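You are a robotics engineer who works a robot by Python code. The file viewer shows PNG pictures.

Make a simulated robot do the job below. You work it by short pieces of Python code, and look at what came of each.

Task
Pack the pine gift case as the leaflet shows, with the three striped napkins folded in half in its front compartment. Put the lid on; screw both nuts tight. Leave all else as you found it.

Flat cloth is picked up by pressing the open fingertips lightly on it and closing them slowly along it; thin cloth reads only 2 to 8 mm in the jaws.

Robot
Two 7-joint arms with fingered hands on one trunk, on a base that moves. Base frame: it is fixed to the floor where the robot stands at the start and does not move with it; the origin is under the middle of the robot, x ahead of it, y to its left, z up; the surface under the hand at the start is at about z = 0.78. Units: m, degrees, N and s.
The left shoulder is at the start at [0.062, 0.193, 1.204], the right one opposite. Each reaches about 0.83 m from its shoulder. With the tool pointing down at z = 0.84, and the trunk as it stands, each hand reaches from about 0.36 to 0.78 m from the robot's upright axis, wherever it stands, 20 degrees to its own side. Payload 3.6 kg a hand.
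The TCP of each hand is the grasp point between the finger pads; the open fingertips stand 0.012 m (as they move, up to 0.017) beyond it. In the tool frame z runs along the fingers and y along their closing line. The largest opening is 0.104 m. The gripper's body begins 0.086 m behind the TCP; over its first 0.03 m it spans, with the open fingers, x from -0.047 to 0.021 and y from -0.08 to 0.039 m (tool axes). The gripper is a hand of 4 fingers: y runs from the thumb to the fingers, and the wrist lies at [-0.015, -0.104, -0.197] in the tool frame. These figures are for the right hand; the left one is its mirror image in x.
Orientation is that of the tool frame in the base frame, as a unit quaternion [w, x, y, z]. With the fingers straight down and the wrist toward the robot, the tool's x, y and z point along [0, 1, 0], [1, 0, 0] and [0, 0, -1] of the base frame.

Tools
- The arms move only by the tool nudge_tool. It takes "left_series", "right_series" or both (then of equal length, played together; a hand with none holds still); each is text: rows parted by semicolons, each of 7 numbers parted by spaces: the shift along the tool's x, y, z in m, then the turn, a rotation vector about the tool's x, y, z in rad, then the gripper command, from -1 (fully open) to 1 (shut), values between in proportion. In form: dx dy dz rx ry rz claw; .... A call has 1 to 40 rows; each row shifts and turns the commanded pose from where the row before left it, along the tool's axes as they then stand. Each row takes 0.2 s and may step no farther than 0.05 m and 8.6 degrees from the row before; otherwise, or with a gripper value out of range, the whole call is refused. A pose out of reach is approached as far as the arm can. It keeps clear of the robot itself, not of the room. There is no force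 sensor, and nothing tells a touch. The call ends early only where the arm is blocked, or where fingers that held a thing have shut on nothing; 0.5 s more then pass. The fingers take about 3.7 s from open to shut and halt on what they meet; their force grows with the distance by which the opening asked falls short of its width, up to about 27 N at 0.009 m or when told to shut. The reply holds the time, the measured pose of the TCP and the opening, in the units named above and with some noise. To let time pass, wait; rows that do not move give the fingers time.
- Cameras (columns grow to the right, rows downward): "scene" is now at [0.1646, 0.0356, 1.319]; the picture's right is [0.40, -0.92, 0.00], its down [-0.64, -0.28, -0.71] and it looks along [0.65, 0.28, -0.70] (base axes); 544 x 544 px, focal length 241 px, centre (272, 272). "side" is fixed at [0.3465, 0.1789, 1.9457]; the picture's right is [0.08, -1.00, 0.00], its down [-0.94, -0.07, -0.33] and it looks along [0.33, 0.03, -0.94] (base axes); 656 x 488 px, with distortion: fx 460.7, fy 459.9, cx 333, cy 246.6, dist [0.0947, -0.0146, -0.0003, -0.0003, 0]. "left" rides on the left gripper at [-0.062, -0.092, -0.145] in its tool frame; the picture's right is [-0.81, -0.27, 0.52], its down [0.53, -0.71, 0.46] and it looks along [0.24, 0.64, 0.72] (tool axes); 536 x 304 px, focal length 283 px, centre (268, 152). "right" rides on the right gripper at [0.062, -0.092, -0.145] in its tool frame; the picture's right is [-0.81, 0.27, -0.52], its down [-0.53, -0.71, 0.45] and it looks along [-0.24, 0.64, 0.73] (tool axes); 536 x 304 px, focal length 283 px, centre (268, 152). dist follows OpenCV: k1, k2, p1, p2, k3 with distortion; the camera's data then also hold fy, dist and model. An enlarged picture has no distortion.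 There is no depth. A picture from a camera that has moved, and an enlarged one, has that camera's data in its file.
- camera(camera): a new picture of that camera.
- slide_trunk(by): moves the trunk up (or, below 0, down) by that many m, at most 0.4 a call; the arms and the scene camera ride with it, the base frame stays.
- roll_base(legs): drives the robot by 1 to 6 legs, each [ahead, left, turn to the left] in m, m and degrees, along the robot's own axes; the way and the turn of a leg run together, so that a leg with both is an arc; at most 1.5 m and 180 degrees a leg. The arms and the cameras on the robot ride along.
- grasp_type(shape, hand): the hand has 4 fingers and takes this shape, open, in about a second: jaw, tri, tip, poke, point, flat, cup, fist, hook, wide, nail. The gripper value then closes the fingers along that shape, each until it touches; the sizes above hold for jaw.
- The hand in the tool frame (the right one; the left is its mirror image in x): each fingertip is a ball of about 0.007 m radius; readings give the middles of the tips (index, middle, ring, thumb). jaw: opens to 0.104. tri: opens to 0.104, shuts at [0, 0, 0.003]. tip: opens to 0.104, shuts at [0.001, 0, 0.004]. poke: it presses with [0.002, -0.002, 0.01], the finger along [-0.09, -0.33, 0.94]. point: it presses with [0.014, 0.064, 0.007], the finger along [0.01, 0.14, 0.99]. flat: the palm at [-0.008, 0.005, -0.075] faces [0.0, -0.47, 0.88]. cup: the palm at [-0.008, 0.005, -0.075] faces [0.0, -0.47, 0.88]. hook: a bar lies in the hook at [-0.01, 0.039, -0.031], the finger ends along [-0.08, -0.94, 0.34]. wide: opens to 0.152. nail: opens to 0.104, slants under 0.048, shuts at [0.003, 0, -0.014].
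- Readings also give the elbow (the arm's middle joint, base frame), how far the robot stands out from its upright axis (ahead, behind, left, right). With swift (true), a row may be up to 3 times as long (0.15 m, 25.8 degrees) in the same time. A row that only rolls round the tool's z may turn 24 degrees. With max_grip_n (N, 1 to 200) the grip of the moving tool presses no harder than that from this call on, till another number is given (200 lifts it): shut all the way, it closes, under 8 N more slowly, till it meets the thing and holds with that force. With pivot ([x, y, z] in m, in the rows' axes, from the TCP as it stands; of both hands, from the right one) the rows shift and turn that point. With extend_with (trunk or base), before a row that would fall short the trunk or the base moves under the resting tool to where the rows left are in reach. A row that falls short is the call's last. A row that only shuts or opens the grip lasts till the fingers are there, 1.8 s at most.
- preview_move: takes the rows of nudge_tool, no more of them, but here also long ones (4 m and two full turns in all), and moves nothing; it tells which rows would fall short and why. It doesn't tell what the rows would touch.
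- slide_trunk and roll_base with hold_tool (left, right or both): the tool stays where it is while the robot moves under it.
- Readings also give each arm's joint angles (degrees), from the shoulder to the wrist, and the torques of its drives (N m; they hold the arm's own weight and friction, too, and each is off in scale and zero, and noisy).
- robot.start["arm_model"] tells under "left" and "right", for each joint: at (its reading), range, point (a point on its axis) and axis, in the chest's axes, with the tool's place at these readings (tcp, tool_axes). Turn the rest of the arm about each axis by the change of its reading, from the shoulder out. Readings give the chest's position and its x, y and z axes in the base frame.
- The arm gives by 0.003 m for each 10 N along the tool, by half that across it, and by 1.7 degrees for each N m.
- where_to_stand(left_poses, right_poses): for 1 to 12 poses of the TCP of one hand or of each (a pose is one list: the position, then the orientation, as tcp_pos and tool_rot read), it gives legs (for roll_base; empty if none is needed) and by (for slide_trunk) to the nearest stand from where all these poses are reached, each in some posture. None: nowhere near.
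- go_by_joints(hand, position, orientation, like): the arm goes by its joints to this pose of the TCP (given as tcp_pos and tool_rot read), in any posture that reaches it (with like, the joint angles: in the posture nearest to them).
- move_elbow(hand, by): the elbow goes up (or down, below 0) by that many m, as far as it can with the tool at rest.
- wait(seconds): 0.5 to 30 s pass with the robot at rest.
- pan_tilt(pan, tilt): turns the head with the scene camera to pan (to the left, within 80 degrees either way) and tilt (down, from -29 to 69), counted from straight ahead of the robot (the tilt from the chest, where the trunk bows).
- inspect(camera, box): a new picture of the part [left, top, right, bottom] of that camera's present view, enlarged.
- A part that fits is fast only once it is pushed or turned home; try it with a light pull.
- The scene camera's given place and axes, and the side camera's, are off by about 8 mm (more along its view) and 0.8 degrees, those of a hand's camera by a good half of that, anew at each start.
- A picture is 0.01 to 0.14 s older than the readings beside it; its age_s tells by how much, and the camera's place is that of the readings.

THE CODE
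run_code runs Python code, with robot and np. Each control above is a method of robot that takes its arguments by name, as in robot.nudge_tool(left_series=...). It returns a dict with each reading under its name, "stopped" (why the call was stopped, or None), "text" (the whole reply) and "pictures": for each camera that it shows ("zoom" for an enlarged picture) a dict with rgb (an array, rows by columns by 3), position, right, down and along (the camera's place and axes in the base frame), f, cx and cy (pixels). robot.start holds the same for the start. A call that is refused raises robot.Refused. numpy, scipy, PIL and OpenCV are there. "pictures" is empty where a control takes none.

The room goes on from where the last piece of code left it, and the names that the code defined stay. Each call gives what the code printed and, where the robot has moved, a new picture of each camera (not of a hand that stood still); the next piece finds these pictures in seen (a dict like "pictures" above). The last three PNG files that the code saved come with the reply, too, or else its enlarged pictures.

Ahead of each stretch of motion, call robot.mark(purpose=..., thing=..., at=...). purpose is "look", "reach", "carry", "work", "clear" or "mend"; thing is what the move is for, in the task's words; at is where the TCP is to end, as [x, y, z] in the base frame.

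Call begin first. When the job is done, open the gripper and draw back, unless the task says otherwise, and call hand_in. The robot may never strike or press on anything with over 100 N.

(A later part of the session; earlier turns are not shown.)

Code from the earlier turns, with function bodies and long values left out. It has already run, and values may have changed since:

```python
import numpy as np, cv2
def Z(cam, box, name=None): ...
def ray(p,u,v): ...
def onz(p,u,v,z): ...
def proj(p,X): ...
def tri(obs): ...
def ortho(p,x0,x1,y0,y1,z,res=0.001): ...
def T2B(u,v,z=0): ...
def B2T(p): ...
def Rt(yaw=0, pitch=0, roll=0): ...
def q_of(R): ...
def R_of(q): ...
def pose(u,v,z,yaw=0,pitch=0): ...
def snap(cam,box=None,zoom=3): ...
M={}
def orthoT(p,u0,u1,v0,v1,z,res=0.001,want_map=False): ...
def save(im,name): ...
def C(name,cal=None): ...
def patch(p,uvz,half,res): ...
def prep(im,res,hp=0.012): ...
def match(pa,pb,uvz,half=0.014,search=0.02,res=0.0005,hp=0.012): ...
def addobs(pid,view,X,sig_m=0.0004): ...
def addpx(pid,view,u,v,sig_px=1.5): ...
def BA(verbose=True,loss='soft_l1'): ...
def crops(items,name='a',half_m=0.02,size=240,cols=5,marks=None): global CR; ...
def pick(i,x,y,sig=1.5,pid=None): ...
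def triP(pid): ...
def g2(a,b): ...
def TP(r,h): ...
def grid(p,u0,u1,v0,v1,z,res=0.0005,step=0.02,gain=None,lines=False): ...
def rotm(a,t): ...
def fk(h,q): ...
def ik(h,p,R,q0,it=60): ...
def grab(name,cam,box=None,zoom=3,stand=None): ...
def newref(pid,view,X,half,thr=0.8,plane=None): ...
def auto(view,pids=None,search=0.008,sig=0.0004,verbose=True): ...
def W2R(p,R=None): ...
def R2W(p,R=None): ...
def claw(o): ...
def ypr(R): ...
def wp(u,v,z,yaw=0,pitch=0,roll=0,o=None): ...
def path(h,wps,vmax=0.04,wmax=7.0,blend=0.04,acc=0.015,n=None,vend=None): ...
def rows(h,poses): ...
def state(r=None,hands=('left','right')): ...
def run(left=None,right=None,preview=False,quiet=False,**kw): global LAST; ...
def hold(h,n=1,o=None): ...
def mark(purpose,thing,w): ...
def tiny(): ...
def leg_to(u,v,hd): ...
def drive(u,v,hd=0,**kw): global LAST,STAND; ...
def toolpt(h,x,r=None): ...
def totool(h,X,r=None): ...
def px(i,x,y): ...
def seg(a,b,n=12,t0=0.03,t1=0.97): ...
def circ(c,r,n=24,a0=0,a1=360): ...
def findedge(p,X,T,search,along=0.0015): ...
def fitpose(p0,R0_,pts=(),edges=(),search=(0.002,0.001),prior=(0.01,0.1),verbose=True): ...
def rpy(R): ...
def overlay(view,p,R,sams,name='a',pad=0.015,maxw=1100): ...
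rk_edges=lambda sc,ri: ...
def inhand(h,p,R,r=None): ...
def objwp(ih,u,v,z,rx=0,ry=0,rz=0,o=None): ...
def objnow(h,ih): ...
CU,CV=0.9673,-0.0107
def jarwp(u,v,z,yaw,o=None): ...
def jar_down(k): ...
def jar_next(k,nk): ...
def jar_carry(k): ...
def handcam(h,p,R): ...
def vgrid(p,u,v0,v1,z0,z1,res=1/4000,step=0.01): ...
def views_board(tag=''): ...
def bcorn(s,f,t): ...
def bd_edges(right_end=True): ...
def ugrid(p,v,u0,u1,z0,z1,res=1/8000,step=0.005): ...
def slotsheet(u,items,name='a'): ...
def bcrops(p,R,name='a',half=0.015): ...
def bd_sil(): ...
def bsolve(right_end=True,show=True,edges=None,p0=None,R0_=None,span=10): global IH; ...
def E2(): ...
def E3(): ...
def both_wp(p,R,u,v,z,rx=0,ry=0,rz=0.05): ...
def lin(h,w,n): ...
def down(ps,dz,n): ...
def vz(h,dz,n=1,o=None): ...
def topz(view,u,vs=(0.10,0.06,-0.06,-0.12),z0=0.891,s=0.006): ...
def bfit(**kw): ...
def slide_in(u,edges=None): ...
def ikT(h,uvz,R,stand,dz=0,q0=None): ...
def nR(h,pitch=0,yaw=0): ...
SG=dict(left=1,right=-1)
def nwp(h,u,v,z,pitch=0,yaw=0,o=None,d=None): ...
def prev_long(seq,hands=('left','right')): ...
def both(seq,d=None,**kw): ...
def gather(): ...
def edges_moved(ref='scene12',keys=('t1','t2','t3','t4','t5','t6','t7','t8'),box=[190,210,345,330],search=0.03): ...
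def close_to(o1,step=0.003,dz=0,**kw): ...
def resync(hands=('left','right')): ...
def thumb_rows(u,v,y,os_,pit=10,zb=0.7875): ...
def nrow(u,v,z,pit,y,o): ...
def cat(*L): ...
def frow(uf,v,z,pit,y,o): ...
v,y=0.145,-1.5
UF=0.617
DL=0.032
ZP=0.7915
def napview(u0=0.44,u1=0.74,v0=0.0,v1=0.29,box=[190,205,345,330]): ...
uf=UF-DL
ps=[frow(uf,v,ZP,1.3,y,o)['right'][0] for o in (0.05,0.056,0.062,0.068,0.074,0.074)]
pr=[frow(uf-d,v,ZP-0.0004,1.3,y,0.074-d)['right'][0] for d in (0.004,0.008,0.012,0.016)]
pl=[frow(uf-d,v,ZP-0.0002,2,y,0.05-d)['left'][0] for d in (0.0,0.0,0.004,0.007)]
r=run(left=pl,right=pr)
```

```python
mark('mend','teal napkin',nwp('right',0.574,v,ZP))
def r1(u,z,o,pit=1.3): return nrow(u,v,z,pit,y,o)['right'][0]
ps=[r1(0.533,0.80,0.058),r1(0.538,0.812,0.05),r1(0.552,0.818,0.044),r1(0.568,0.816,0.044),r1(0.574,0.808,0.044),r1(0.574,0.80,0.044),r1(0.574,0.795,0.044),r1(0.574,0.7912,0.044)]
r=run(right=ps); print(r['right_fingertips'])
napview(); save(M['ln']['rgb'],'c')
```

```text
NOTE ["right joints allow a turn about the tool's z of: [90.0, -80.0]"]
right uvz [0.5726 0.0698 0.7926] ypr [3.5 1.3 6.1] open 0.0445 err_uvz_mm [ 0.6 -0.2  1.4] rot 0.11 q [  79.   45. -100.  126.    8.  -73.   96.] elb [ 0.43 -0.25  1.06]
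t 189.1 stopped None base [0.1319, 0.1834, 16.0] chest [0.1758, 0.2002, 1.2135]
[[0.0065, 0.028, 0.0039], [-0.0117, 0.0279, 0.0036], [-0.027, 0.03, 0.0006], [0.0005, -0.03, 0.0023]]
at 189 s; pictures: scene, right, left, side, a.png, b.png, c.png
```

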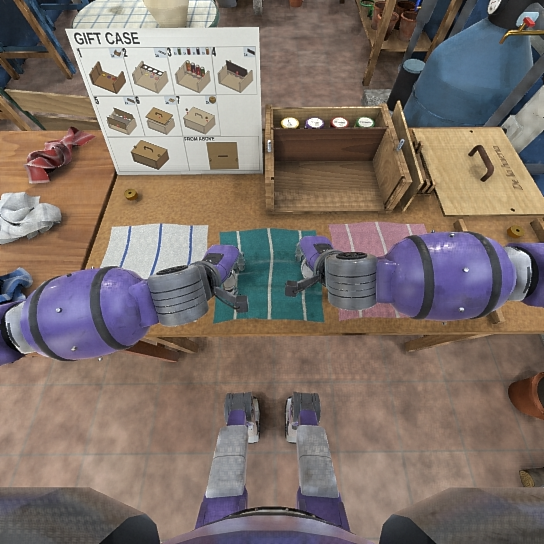

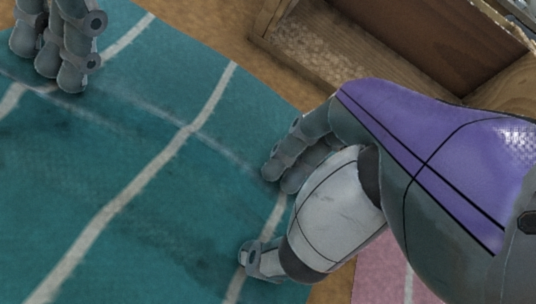

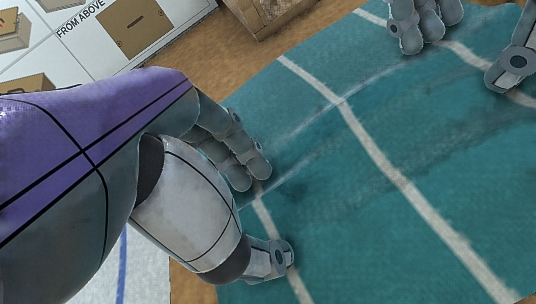

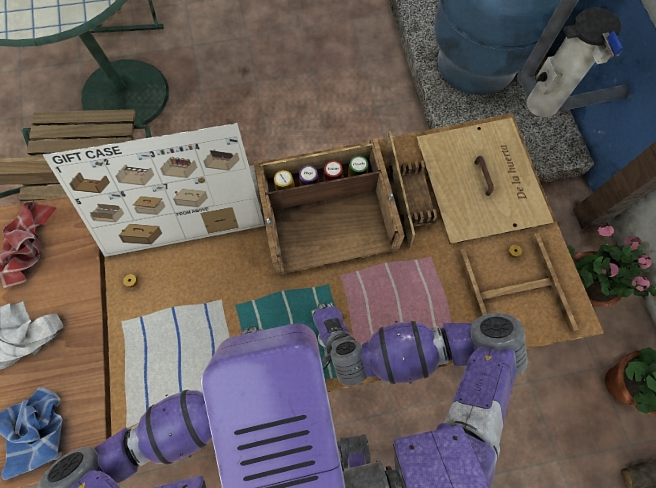

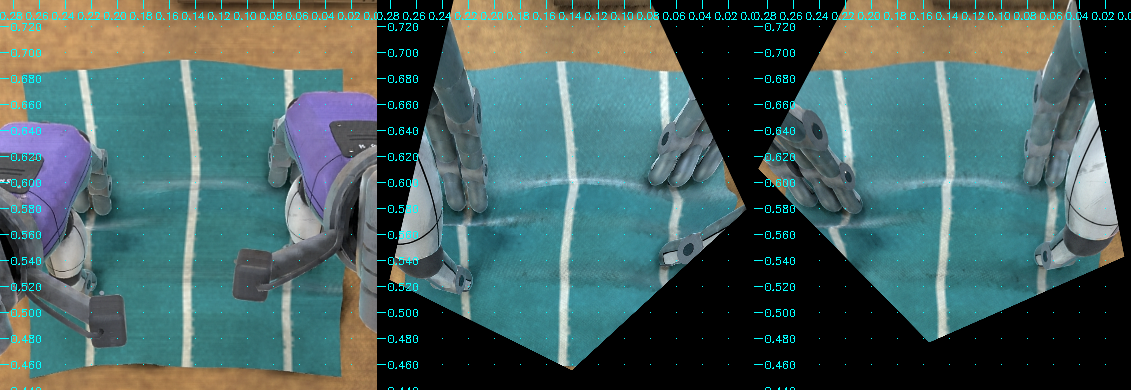

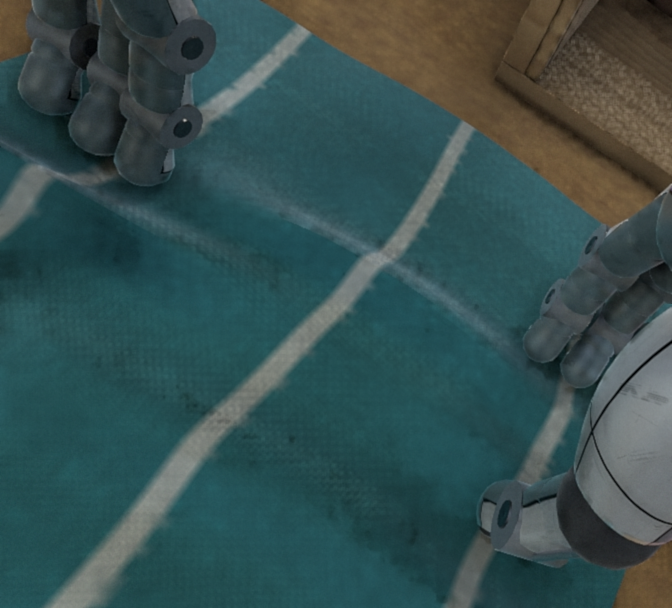

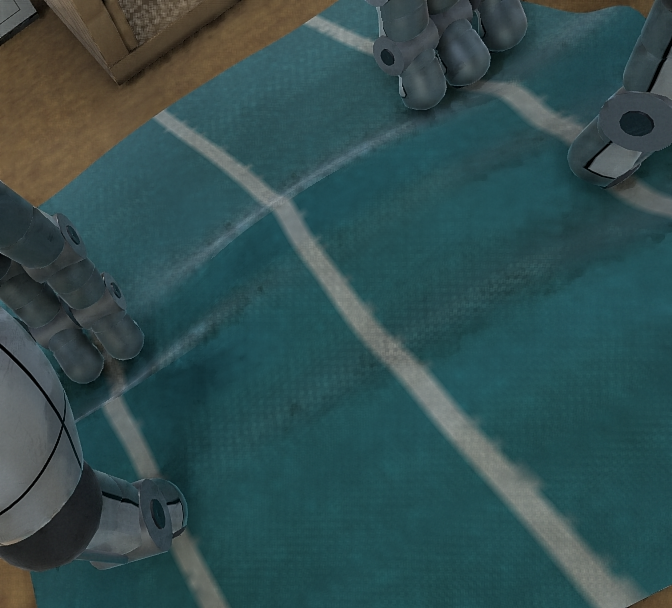

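```python
def fz(o,pit,press): return 0.7882+0.005-(o/2+0.007)*np.sin(np.radians(pit))-press   # TCP height with the fingers on the cloth
y=-0.5
def hrow(h,uf,z,pit,o): return frow(uf,v,z,pit,y,o)[h][0]
mark('work','teal napkin',nwp('right',0.53,v,0.794))
S={}
for h,u0,o0 in (('left',0.580,0.043),('right',0.601,0.044)):
    S[h]=[hrow(h,u0,0.799,0,o0),hrow(h,(u0+0.594)/2,0.804,-1.5,0.056),hrow(h,0.594,0.803,-2.5,0.07),hrow(h,0.594,0.798,-2.5,0.07),hrow(h,0.594,fz(0.07,-2.5,0.0022),-2.5,0.07)]
r=run(**S)
S={h:[hrow(h,0.594-d,fz(0.07,-2.5,0.0022),-2.5,0.07) for d in np.linspace(0,dd,8)[1:]] for h,dd in (('left',0.021),('right',0.027))}
r=run(**S); print(r['left_fingertips'],r['right_fingertips'])
napview(); save(M['ln']['rgb'],'c')
```

```text
NOTE ["left joints allow a turn about the tool's z of: [60.0, -50.0]", "right joints allow a turn about the tool's z of: [90.0, -70.0]"]
left uvz [0.5529 0.2206 0.7942] ypr [-5.5 -2.1 -5.9] open 0.0695 err_uvz_mm [0.2 0.6 1.4] rot 0.39 q [ 56.  46. -74. 129.  10. -76.  77.] elb [0.37 0.54 1.01]
right uvz [0.5522 0.0701 0.7945] ypr [ 4.5 -2.2  6. ] open 0.069 err_uvz_mm [0.8 0.1 1.7] rot 0.31 q [ 78.  45. -99. 129.  12. -74.  94.] elb [ 0.43 -0.25  1.06]
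t 190.6 stopped None base [0.1319, 0.1834, 16.0] chest [0.1754, 0.2002, 1.2136]
NOTE ["left joints allow a turn about the tool's z of: [70.0, -40.0]", "right joints allow a turn about the tool's z of: [80.0, -80.0]"]
left uvz [0.5336 0.2203 0.7947] ypr [-5.6 -1.7 -5.9] open 0.0703 err_uvz_mm [1.9 0.3 1.9] rot 0.82 q [ 54.  48. -76. 132.   6. -77.  79.] elb [0.37 0.54 1.01]
right uvz [0.5284 0.0706 0.7948] ypr [ 4.6 -1.6  6.2] open 0.0695 err_uvz_mm [4.1 0.6 2. ] rot 0.95 q [  77.   46. -101.  132.    8.  -77.   97.] elb [ 0.42 -0.26  1.05]
t 192.5 stopped None base [0.1319, 0.1834, 16.0] chest [0.1761, 0.2004, 1.2139]
[[-0.0056, 0.0418, 0.0042], [0.011, 0.0423, 0.0034], [0.0279, 0.0424, 0.0002], [-0.0007, -0.0433, 0.0037]] [[0.006, 0.0423, 0.0038], [-0.0101, 0.0416, 0.0044], [-0.0276, 0.0418, -0.0001], [-0.0001, -0.0435, 0.0023]]
at 193 s; pictures: scene, right, left, side, a.png, b.png, c.png
```

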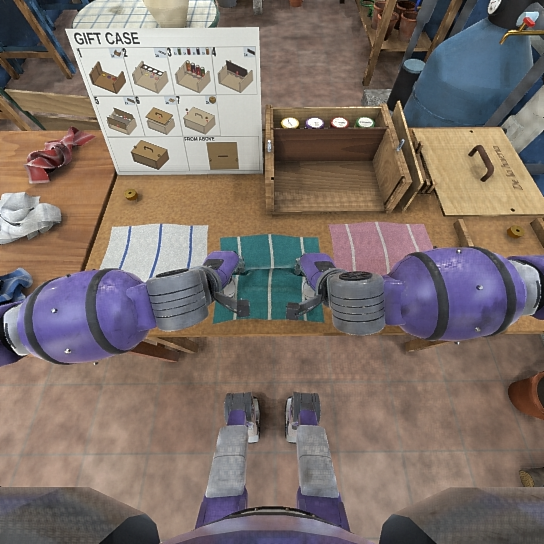

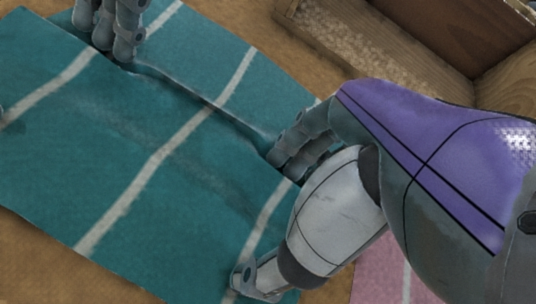

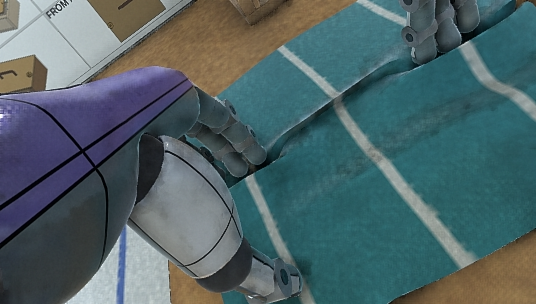

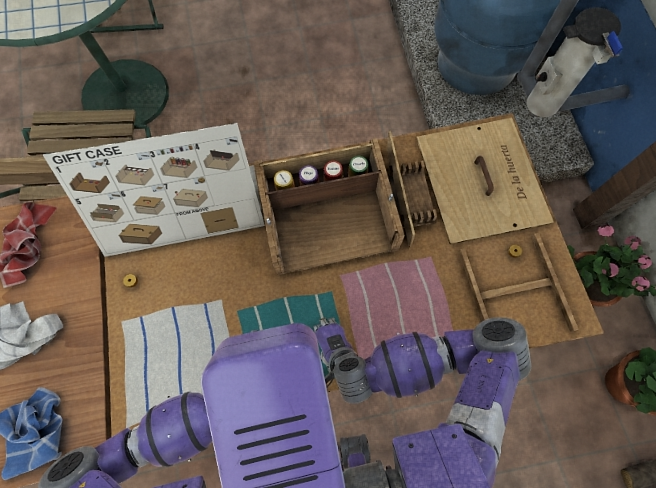

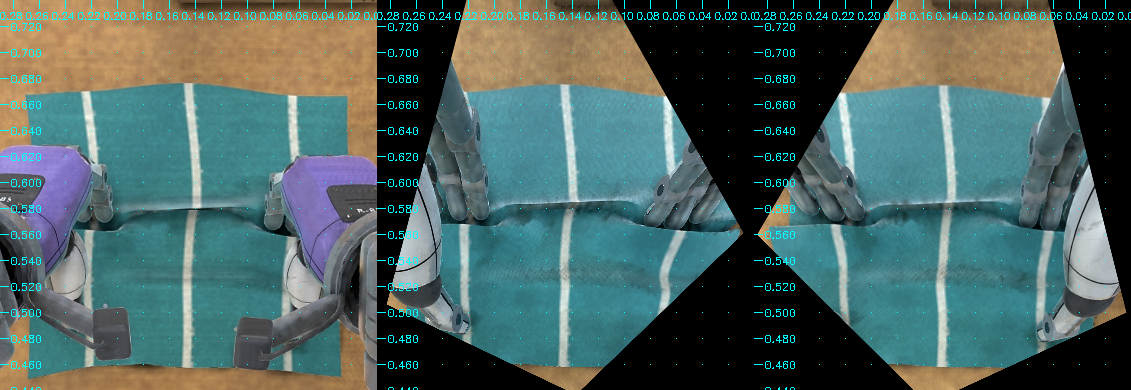

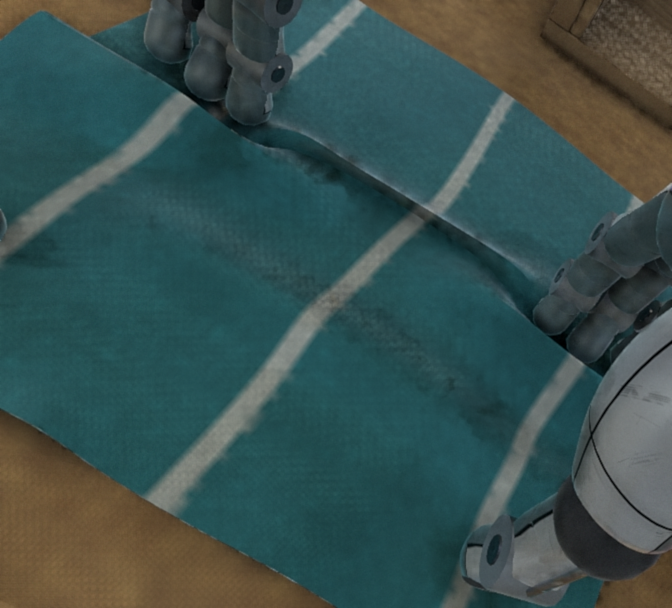

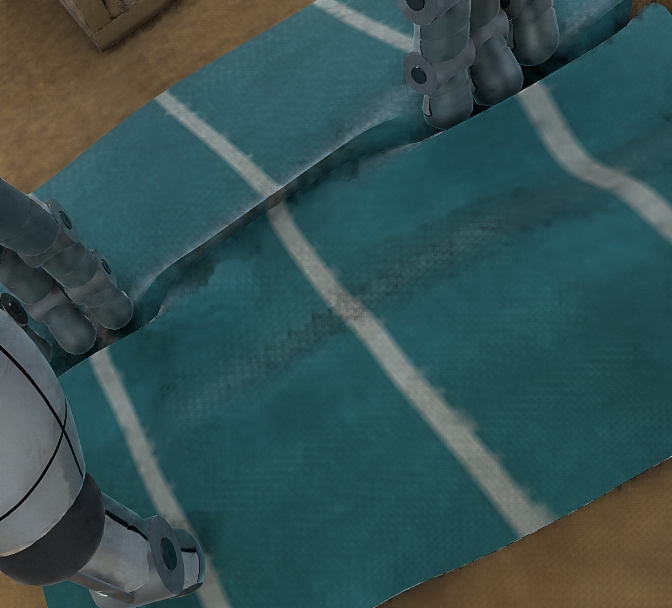

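```python
def pinch(ufs,o0=0.07,pit=-2.5):
    S={h:[hrow(h,ufs[h],fz(o,pit,0.0012),pit,float(o)) for o in list(np.arange(o0-0.007,0.013,-0.007))] for h in SG}
    for h in SG: w=hrow(h,ufs[h],fz(0.004,pit,0.0008),pit,0.004); S[h]+=[(w[0],w[1],0.0)]*3
    r=run(**S,max_grip_n=10); print(r['left_fingertips'],r['right_fingertips'])
    if r['stopped']: resync()
    return r
r=pinch(dict(left=0.574,right=0.570))
napview(); save(M['ln']['rgb'],'c')
```

```text
NOTE ["left joints allow a turn about the tool's z of: [60.0, -50.0]", "right joints allow a turn about the tool's z of: [90.0, -70.0]"]
left uvz [0.5654 0.2203 0.7918] ypr [-5.5 -2.5 -5.9] open 0.0147 err_uvz_mm [-0.3  0.3 -1. ] rot 0.06 q [ 57.  46. -73. 127.  12. -75.  76.] elb [0.38 0.54 1.01]
right uvz [0.5615 0.0706 0.7923] ypr [ 4.5 -2.6  6. ] open 0.015 err_uvz_mm [ 1.2  0.6 -0.5] rot 0.11 q [  80.   45. -100.  127.   14.  -73.   94.] elb [ 0.44 -0.25  1.06]
t 195.4 stopped None base [0.132, 0.1834, 16.0] chest [0.176, 0.2004, 1.2137]
[[-0.0062, 0.0068, 0.0009], [0.012, 0.0116, 0.0025], [0.0269, 0.0099, 0.0002], [-0.0014, -0.0041, -0.0003]] [[0.0055, 0.0098, 0.0027], [-0.0105, 0.0134, 0.0021], [-0.0266, 0.0115, 0.0004], [0.0015, -0.0032, -0.0003]]
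at 197 s; pictures: scene, right, left, side, a.png, b.png, c.png
```

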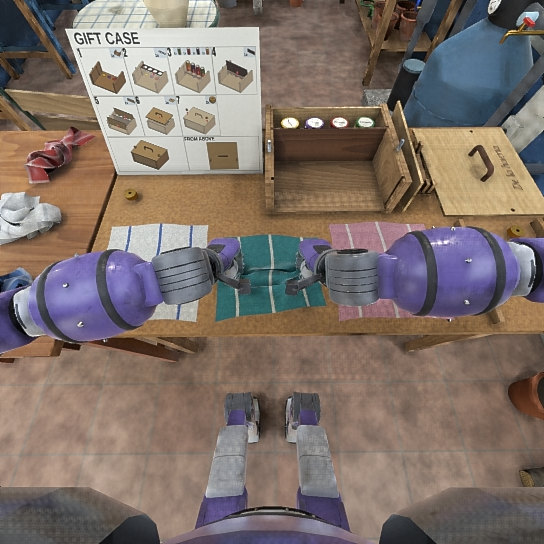

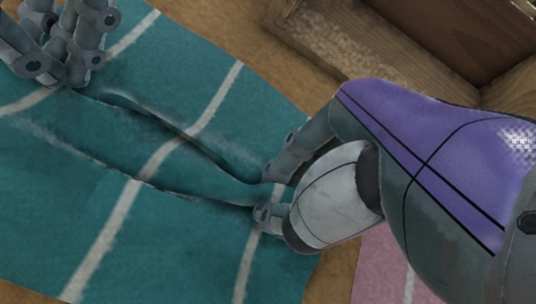

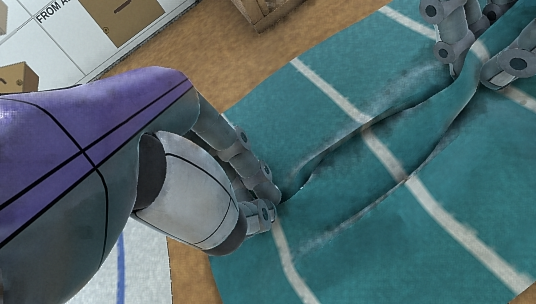

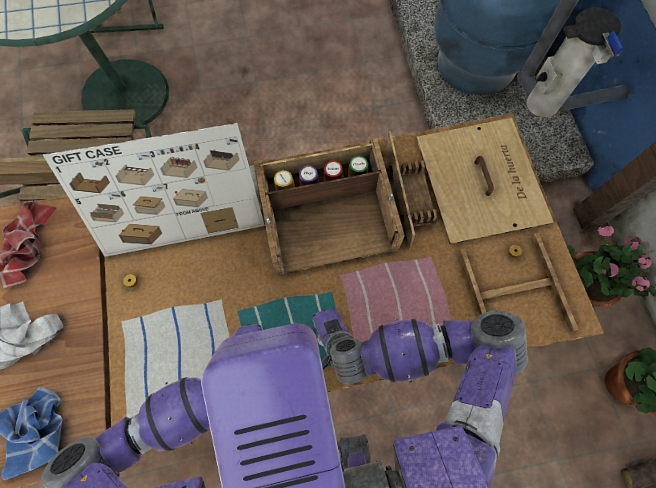

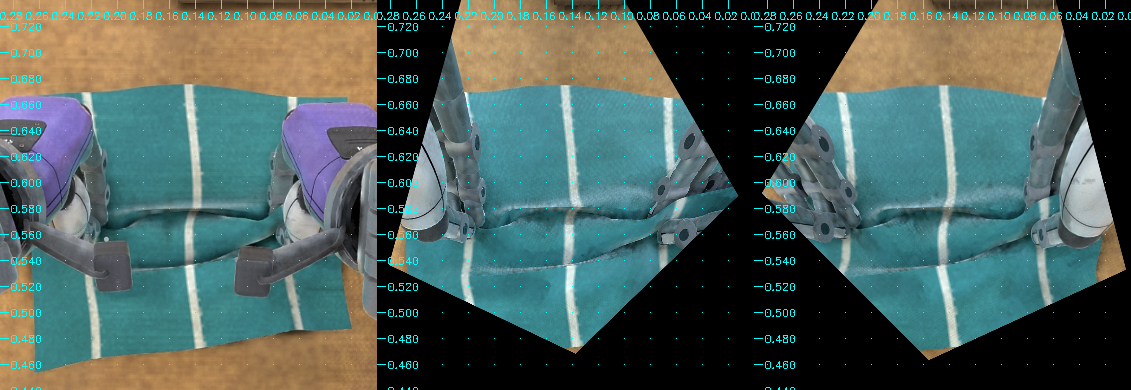

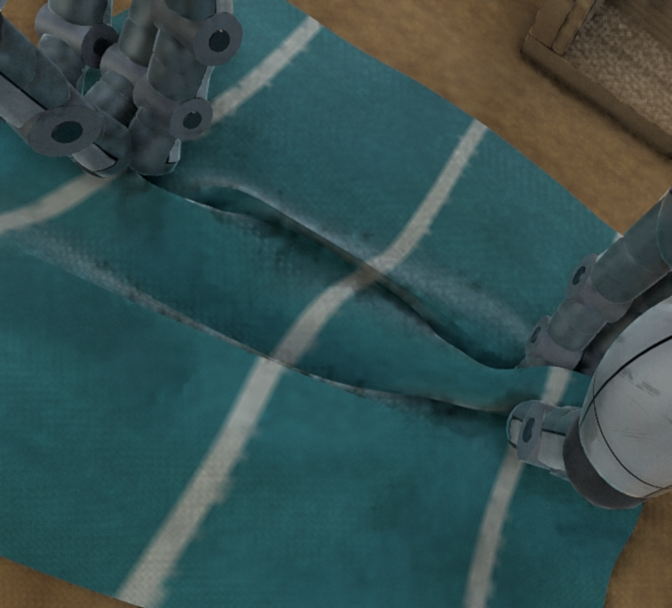

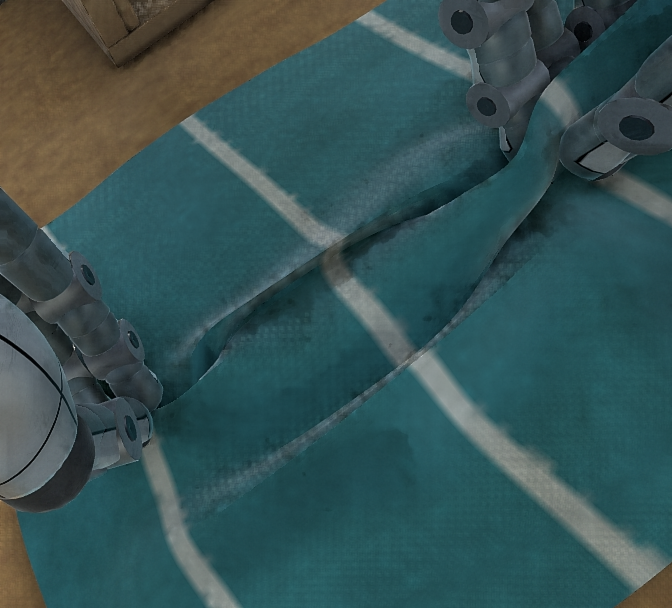

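```python
mark('carry','teal napkin',nwp('right',0.8,CV,0.815))
r=run(**{h:vz(h,0.03,5) for h in SG}); print(r['left_fingertips'],r['right_fingertips'])
if r['stopped']: resync()
napview(); save(M['ln']['rgb'],'c')
```

```text
NOTE ["left joints allow a turn about the tool's z of: [250.0, -40.0]", "right joints allow a turn about the tool's z of: [90.0, -70.0]", 'stopped in row 5 (left hand): the held thing left the tool; the commanded pose is now the measured one']
left uvz [0.5647 0.2206 0.8214] ypr [-5.5 -2.5 -6. ] open 0.0 err_uvz_mm [-0.9  0.6 -1.4] rot 0.06 q [ 60.  47. -72. 132.  16. -79.  76.] elb [0.39 0.54 1.02]
right uvz [0.5606 0.0693 0.8212] ypr [ 4.5 -2.7  6.1] open 0.005 err_uvz_mm [ 0.3 -0.7 -1.6] rot 0.2 q [ 82.  46. -98. 131.  18. -76.  93.] elb [ 0.44 -0.26  1.07]
t 198.2 stopped stopped in row 5 (left hand): the held thing left the tool; the commanded pose is now the measured one base [0.1319, 0.1834, 16.0] chest [0.1762, 0.2004, 1.2126]
[[-0.0059, 0.0044, 0.0052], [0.0111, 0.0028, 0.0043], [0.0279, 0.0036, -0.0001], [0.0018, -0.0042, 0.0032]] [[0.0067, 0.0104, 0.0049], [-0.0115, 0.0086, 0.0032], [-0.0273, 0.0048, 0.0003], [0.0009, -0.0039, 0.0003]]
at 205 s; pictures: scene, right, left, side, a.png, b.png, c.png
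```

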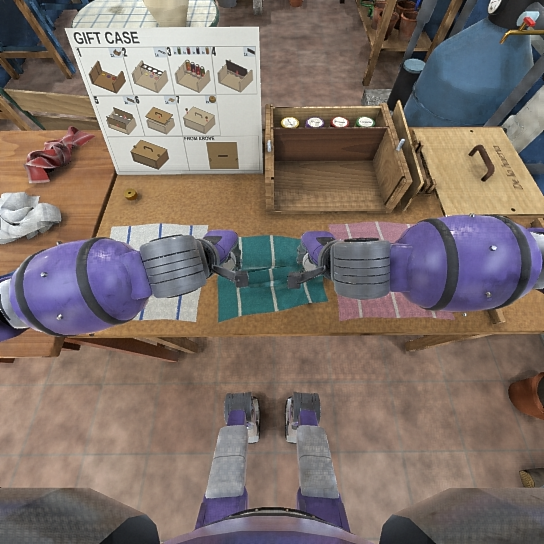

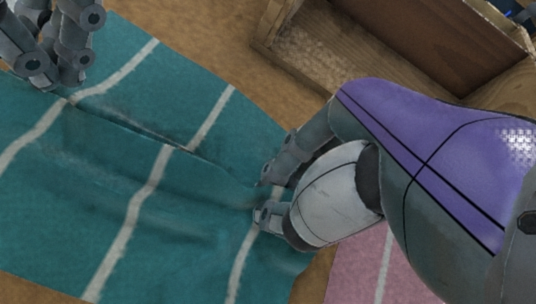

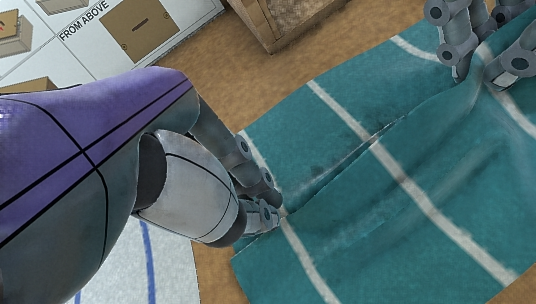

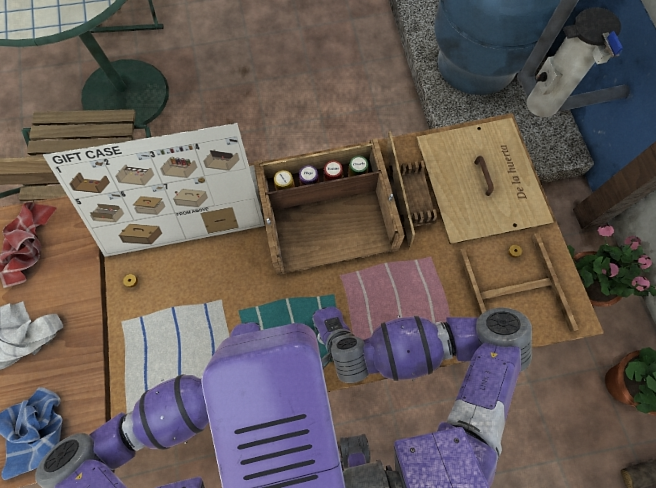

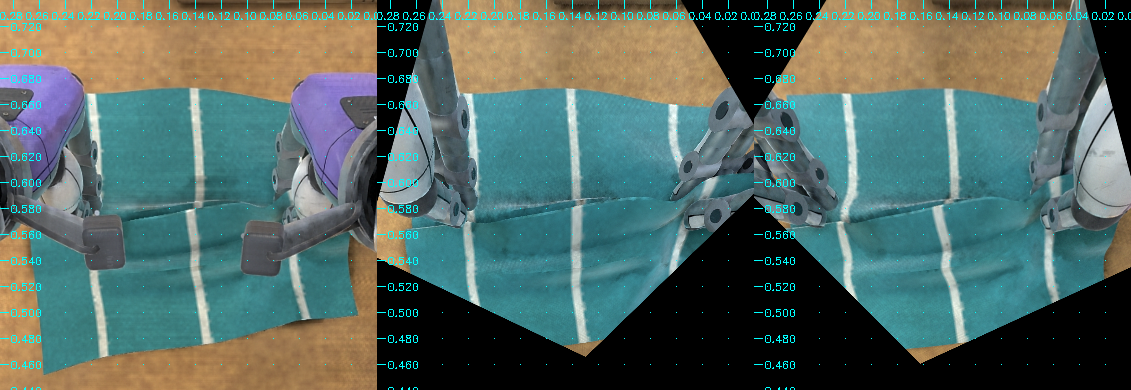

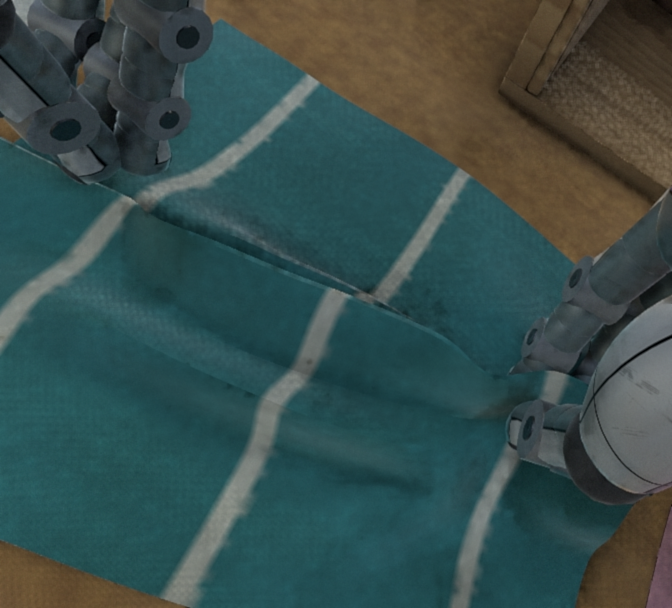

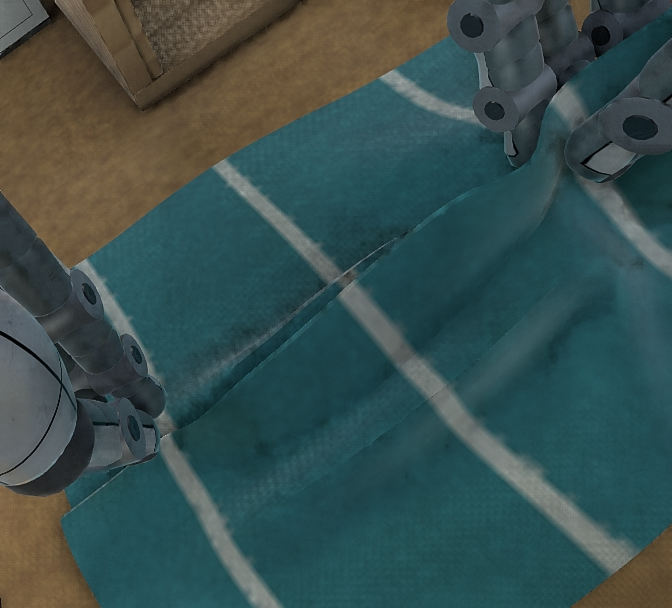

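```python
mark('mend','teal napkin',nwp('left',0.557,v,0.791))
vl=0.137
def l1(u,z,o,pit=1.3): return nrow(u,vl,z,pit,y,o)['left'][0]
ps=[l1(0.564,0.8214,0.058,-2),l1(0.563,0.815,0.058,0),l1(0.561,0.805,0.058),l1(0.561,0.797,0.058),l1(0.561,0.7912,0.058)]
r=run(left=ps); print(r['left_fingertips'])
ps=[l1(0.561-(0.058-o)*0.22,0.7912,o) for o in (0.052,0.046,0.04,0.034,0.028)]
r=run(left=ps); print(r['left_fingertips'])
if r['stopped']: resync()
napview(); save(M['ln']['rgb'],'c')
```

```text
NOTE ["left joints allow a turn about the tool's z of: [70.0, -50.0]"]
left uvz [0.5615 0.2119 0.7925] ypr [-5.5  1.2 -6.1] open 0.057 err_uvz_mm [-0.1 -0.1  1.3] rot 0.18 q [ 56.  45. -75. 128.   5. -75.  78.] elb [0.38 0.54 1.  ]
t 207.8 stopped None base [0.1319, 0.1834, 16.0] chest [0.176, 0.2004, 1.2127]
[[-0.0056, 0.0357, 0.0044], [0.0109, 0.0346, 0.0048], [0.0282, 0.0372, -0.0001], [0.0005, -0.0376, 0.0027]]
NOTE ["left joints allow a turn about the tool's z of: [70.0, -50.0]"]
left uvz [0.5565 0.2118 0.7921] ypr [-5.5  1.4 -6. ] open 0.0285 err_uvz_mm [ 1.5 -0.1  0.9] rot 0.09 q [ 55.  45. -75. 129.   4. -75.  79.] elb [0.37 0.54 1.  ]
t 209.3 stopped None base [0.132, 0.1834, 16.0] chest [0.1763, 0.2004, 1.2126]
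[[-0.006, 0.0179, 0.0031], [0.0104, 0.0235, 0.0026], [0.0268, 0.0189, 0.0001], [-0.0004, -0.0137, 0.0008]]
at 210 s; pictures: scene, left, side, a.png, b.png, c.png
```

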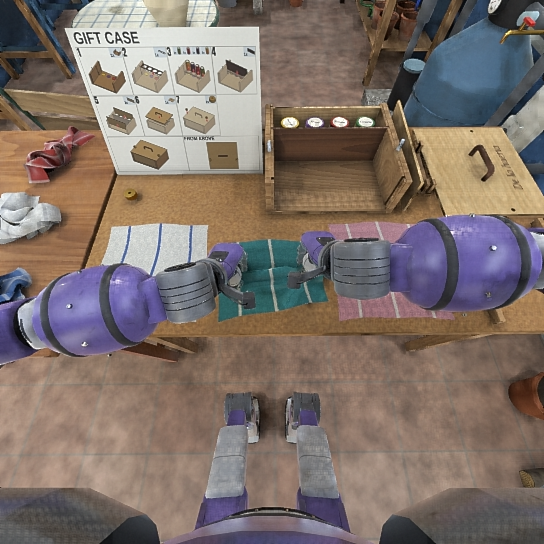

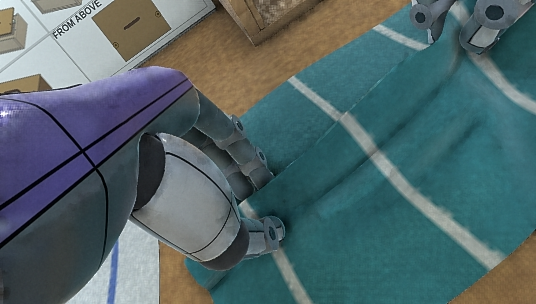

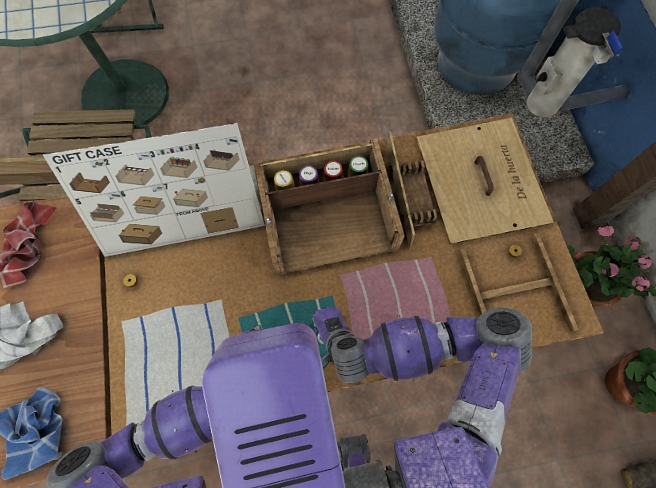

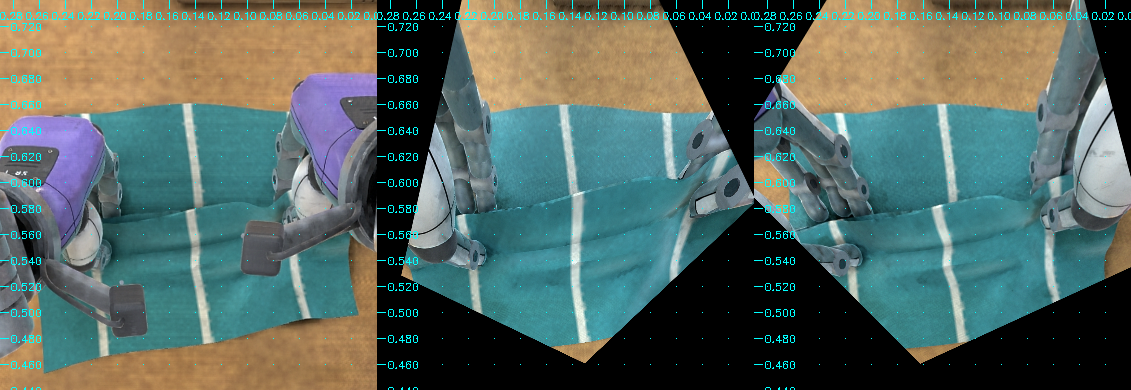

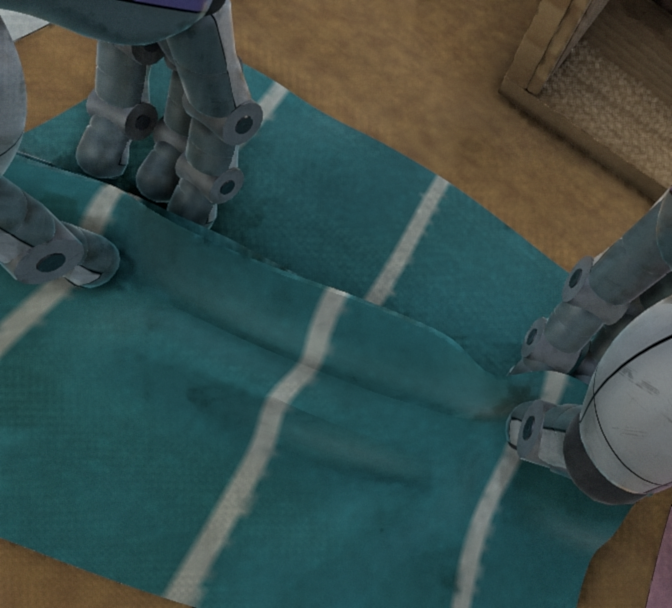

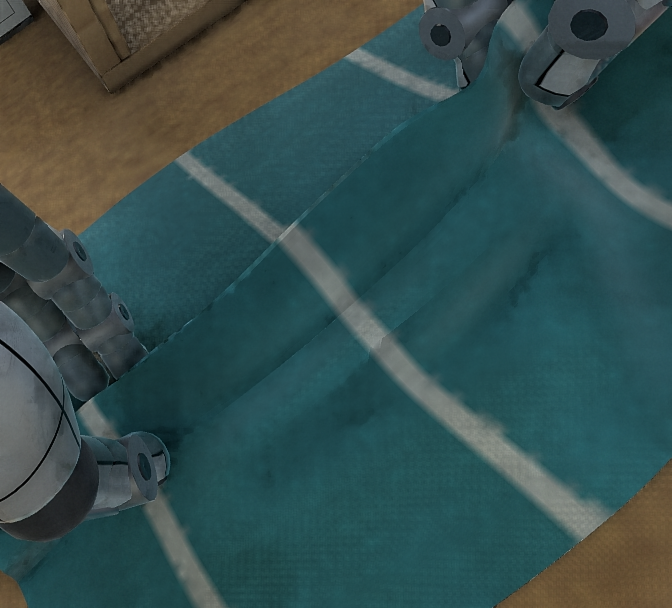

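```python
ps=[l1(0.553,0.7912,0.022),l1(0.5515,0.7912,0.016),l1(0.550,0.7912,0.0),l1(0.550,0.7912,0.0),l1(0.550,0.7912,0.0)]
r=run(left=ps,max_grip_n=10); print(r['left_fingertips'])
if r['stopped']: resync()
mark('carry','teal napkin',nwp('right',0.8,CV,0.815))
r=run(left=lin('left',nwp('left',0.556,vl,0.822,-1,y,0.0),5)); print(r['left_fingertips'])
if r['stopped']: resync()
napview(); save(M['ln']['rgb'],'c')
```

```text
NOTE ["left joints allow a turn about the tool's z of: [70.0, -50.0]"]
left uvz [0.5509 0.2122 0.7922] ypr [-5.5  1.3 -6.1] open 0.0135 err_uvz_mm [0.2 0.2 1. ] rot 0.08 q [ 54.  46. -75. 130.   3. -76.  79.] elb [0.37 0.54 1.  ]
t 211.4 stopped None base [0.1319, 0.1834, 16.0] chest [0.1763, 0.2004, 1.2126]
[[-0.0047, 0.0113, 0.0025], [0.0108, 0.0145, 0.003], [0.0268, 0.0097, -0.0001], [-0.001, -0.0042, 0.0001]]
NOTE ["left joints allow a turn about the tool's z of: [260.0, -40.0]"]
left uvz [0.5564 0.2123 0.8213] ypr [-5.5 -1.1 -5.9] open 0.0055 err_uvz_mm [-0.2  0.3 -0.7] rot 0.1 q [ 59.  46. -74. 133.  12. -80.  77.] elb [0.39 0.54 1.01]
t 213.2 stopped None base [0.1319, 0.1834, 16.0] chest [0.176, 0.2004, 1.2133]
[[-0.0058, 0.0094, 0.0032], [0.0114, 0.0106, 0.0027], [0.0268, 0.0065, -0.0001], [-0.0009, -0.0062, 0.0011]]
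at 213 s; pictures: scene, left, side, a.png, b.png, c.png
```

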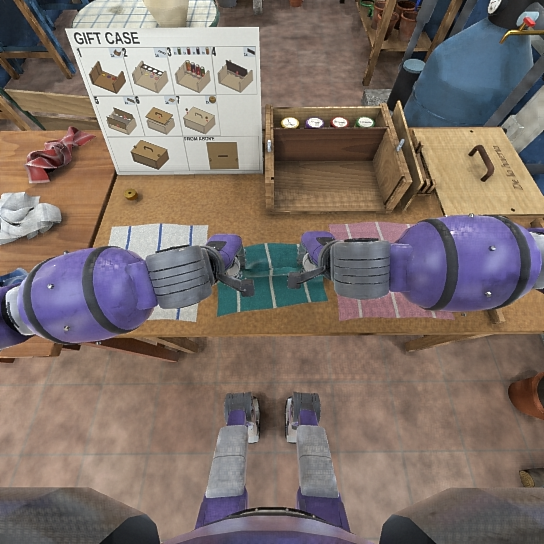

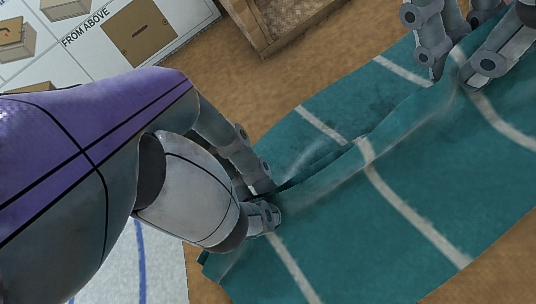

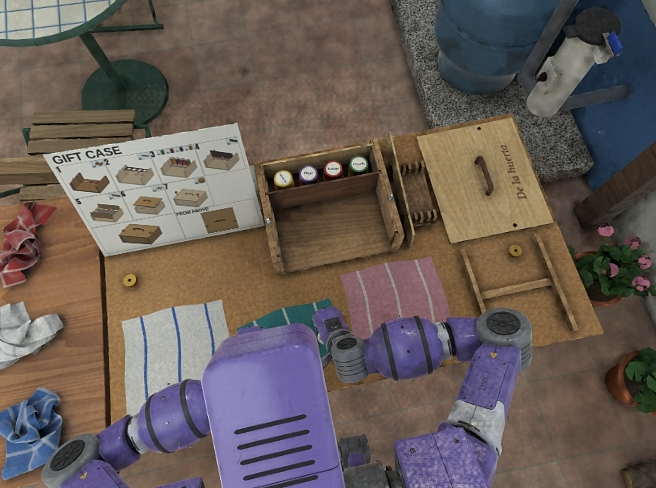

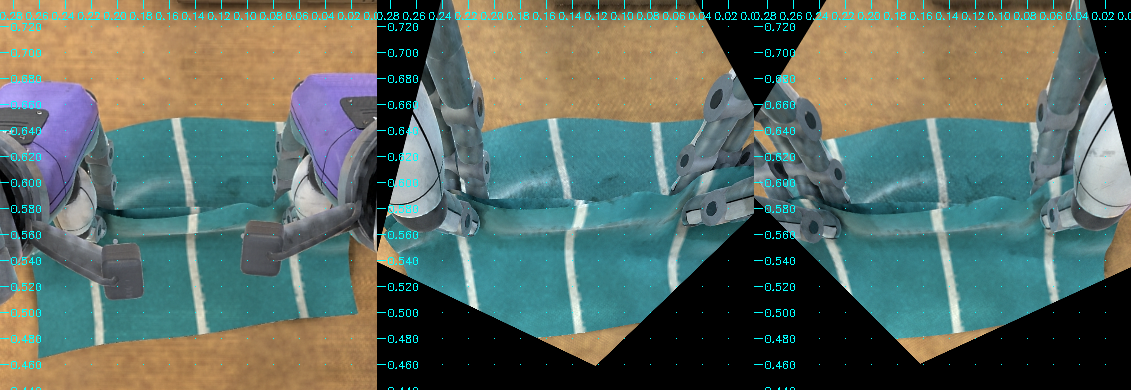

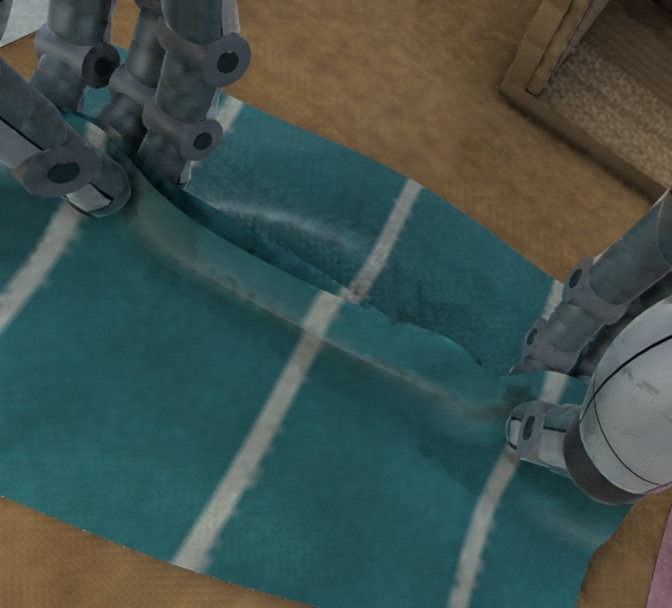

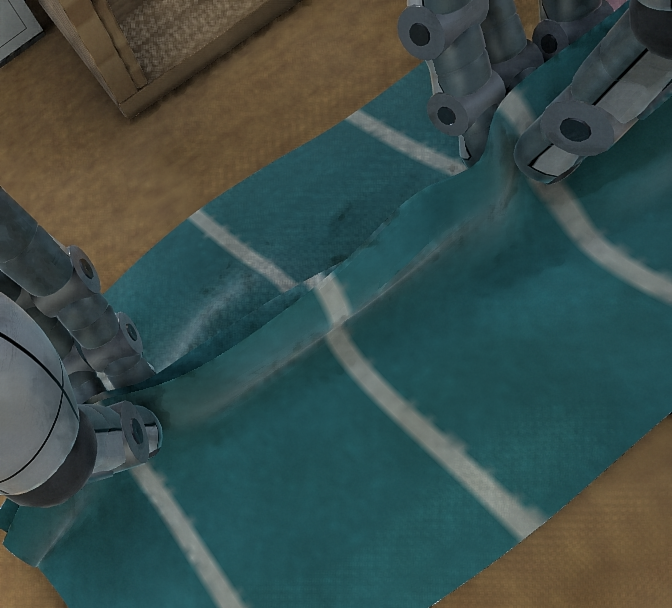

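```python
DD=0.074
S=both([(0.575,0.138,0.91,0,0,0.0),(0.66,0.03,0.935,10,0,0.0),(0.73,CV,0.93,20,0,0.0)],d=DD,acc=0.006,vmax=0.022,blend=0.04)
r=run(**S,preview=True)
if 'every row is in reach' in r['text']:
    r=run(**S); print(r['left_fingertips'],r['right_fingertips'])
    if r['stopped']: resync()
    a=Z('scene',[250,110,440,260],'a'); b=Z('side',[240,180,420,315],'b')
```

```text
17 rows; every row is in reach
left fingertips at the last pose, as now bent (base frame): [[0.692, 0.264, 0.93], [0.69, 0.28, 0.927], [0.682, 0.295, 0.928], [0.677, 0.266, 0.925]]
right fingertips at the last pose, as now bent (base frame): [[0.73, 0.136, 0.93], [0.736, 0.119, 0.929], [0.738, 0.102, 0.929], [0.72, 0.125, 0.928]]
NOTE ["left joints allow a turn about the tool's z of: [70.0, -80.0]", "right joints allow a turn about the tool's z of: [130.0, -30.0]"]
left uvz [0.7303 0.0636 0.9296] ypr [-5.  19.9 -5.8] open 0.0035 err_uvz_mm [ 0.3  0.3 -0.4] rot 0.19 q [ 79.  16. -74. 105.   4. -81.  75.] elb [0.5  0.39 1.03]
right uvz [ 0.7297 -0.0852  0.9296] ypr [ 5.  20.   5.9] open 0.005 err_uvz_mm [-0.3 -0.5 -0.4] rot 0.12 q [ 91.  69. -87. 118.  18. -41.  78.] elb [ 0.37 -0.33  1.15]
t 217.2 stopped None base [0.1319, 0.1833, 16.0] chest [0.1761, 0.2004, 1.2132]
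[[-0.0056, 0.0095, 0.0048], [0.011, 0.0074, 0.0039], [0.0266, 0.0034, 0.0003], [-0.0009, -0.0062, 0.0011]] [[0.0067, 0.0104, 0.0049], [-0.0115, 0.0086, 0.0032], [-0.0273, 0.0048, 0.0003], [0.0009, -0.0039, 0.0003]]
at 218 s; pictures: scene, right, left, side, a.png, b.png
```

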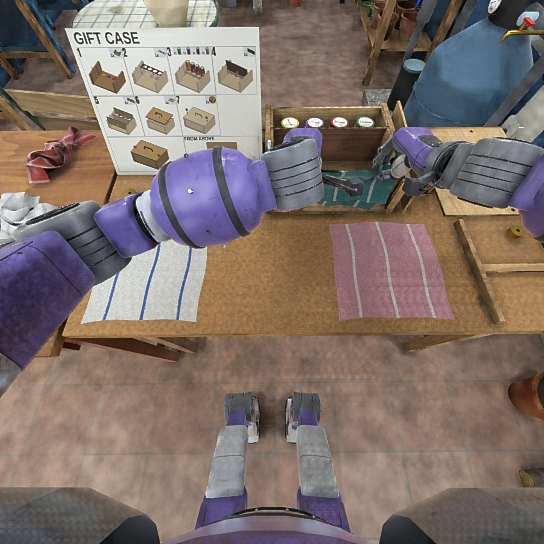

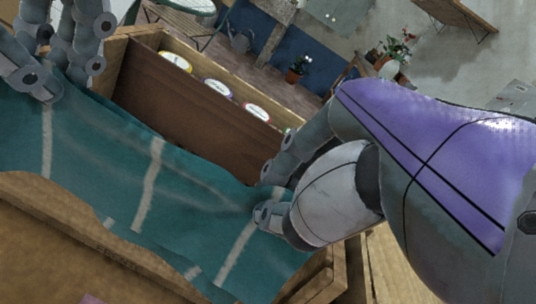

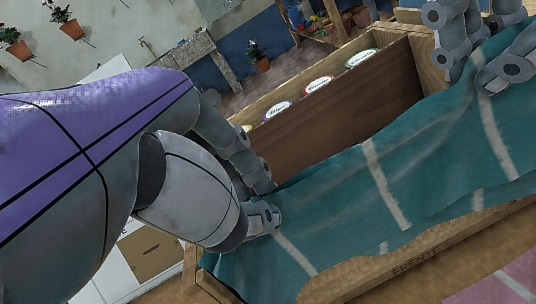

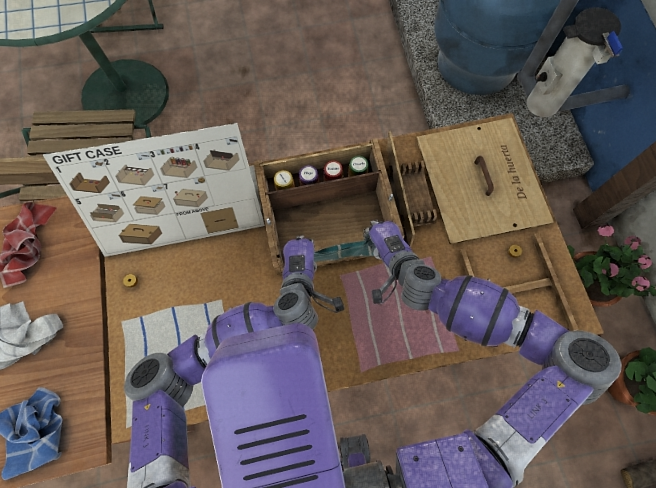

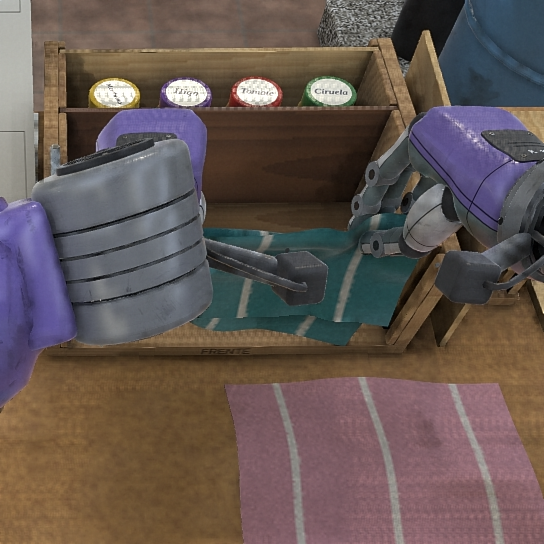

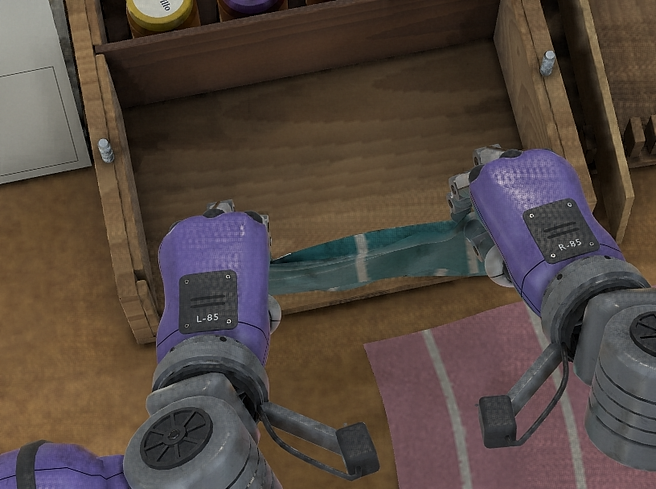

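```python
grab('ln','left',None,2); grab('rn','right',None,2); grab('sn','scene',[280,150,420,230],5)
save(np.vstack([vgrid(C(vw),0.73,-0.17,0.15,0.78,0.96,1/1800,0.02) for vw in ('ln','rn','sn')]),'a')
```

```text
at 218 s; pictures: a.png
```

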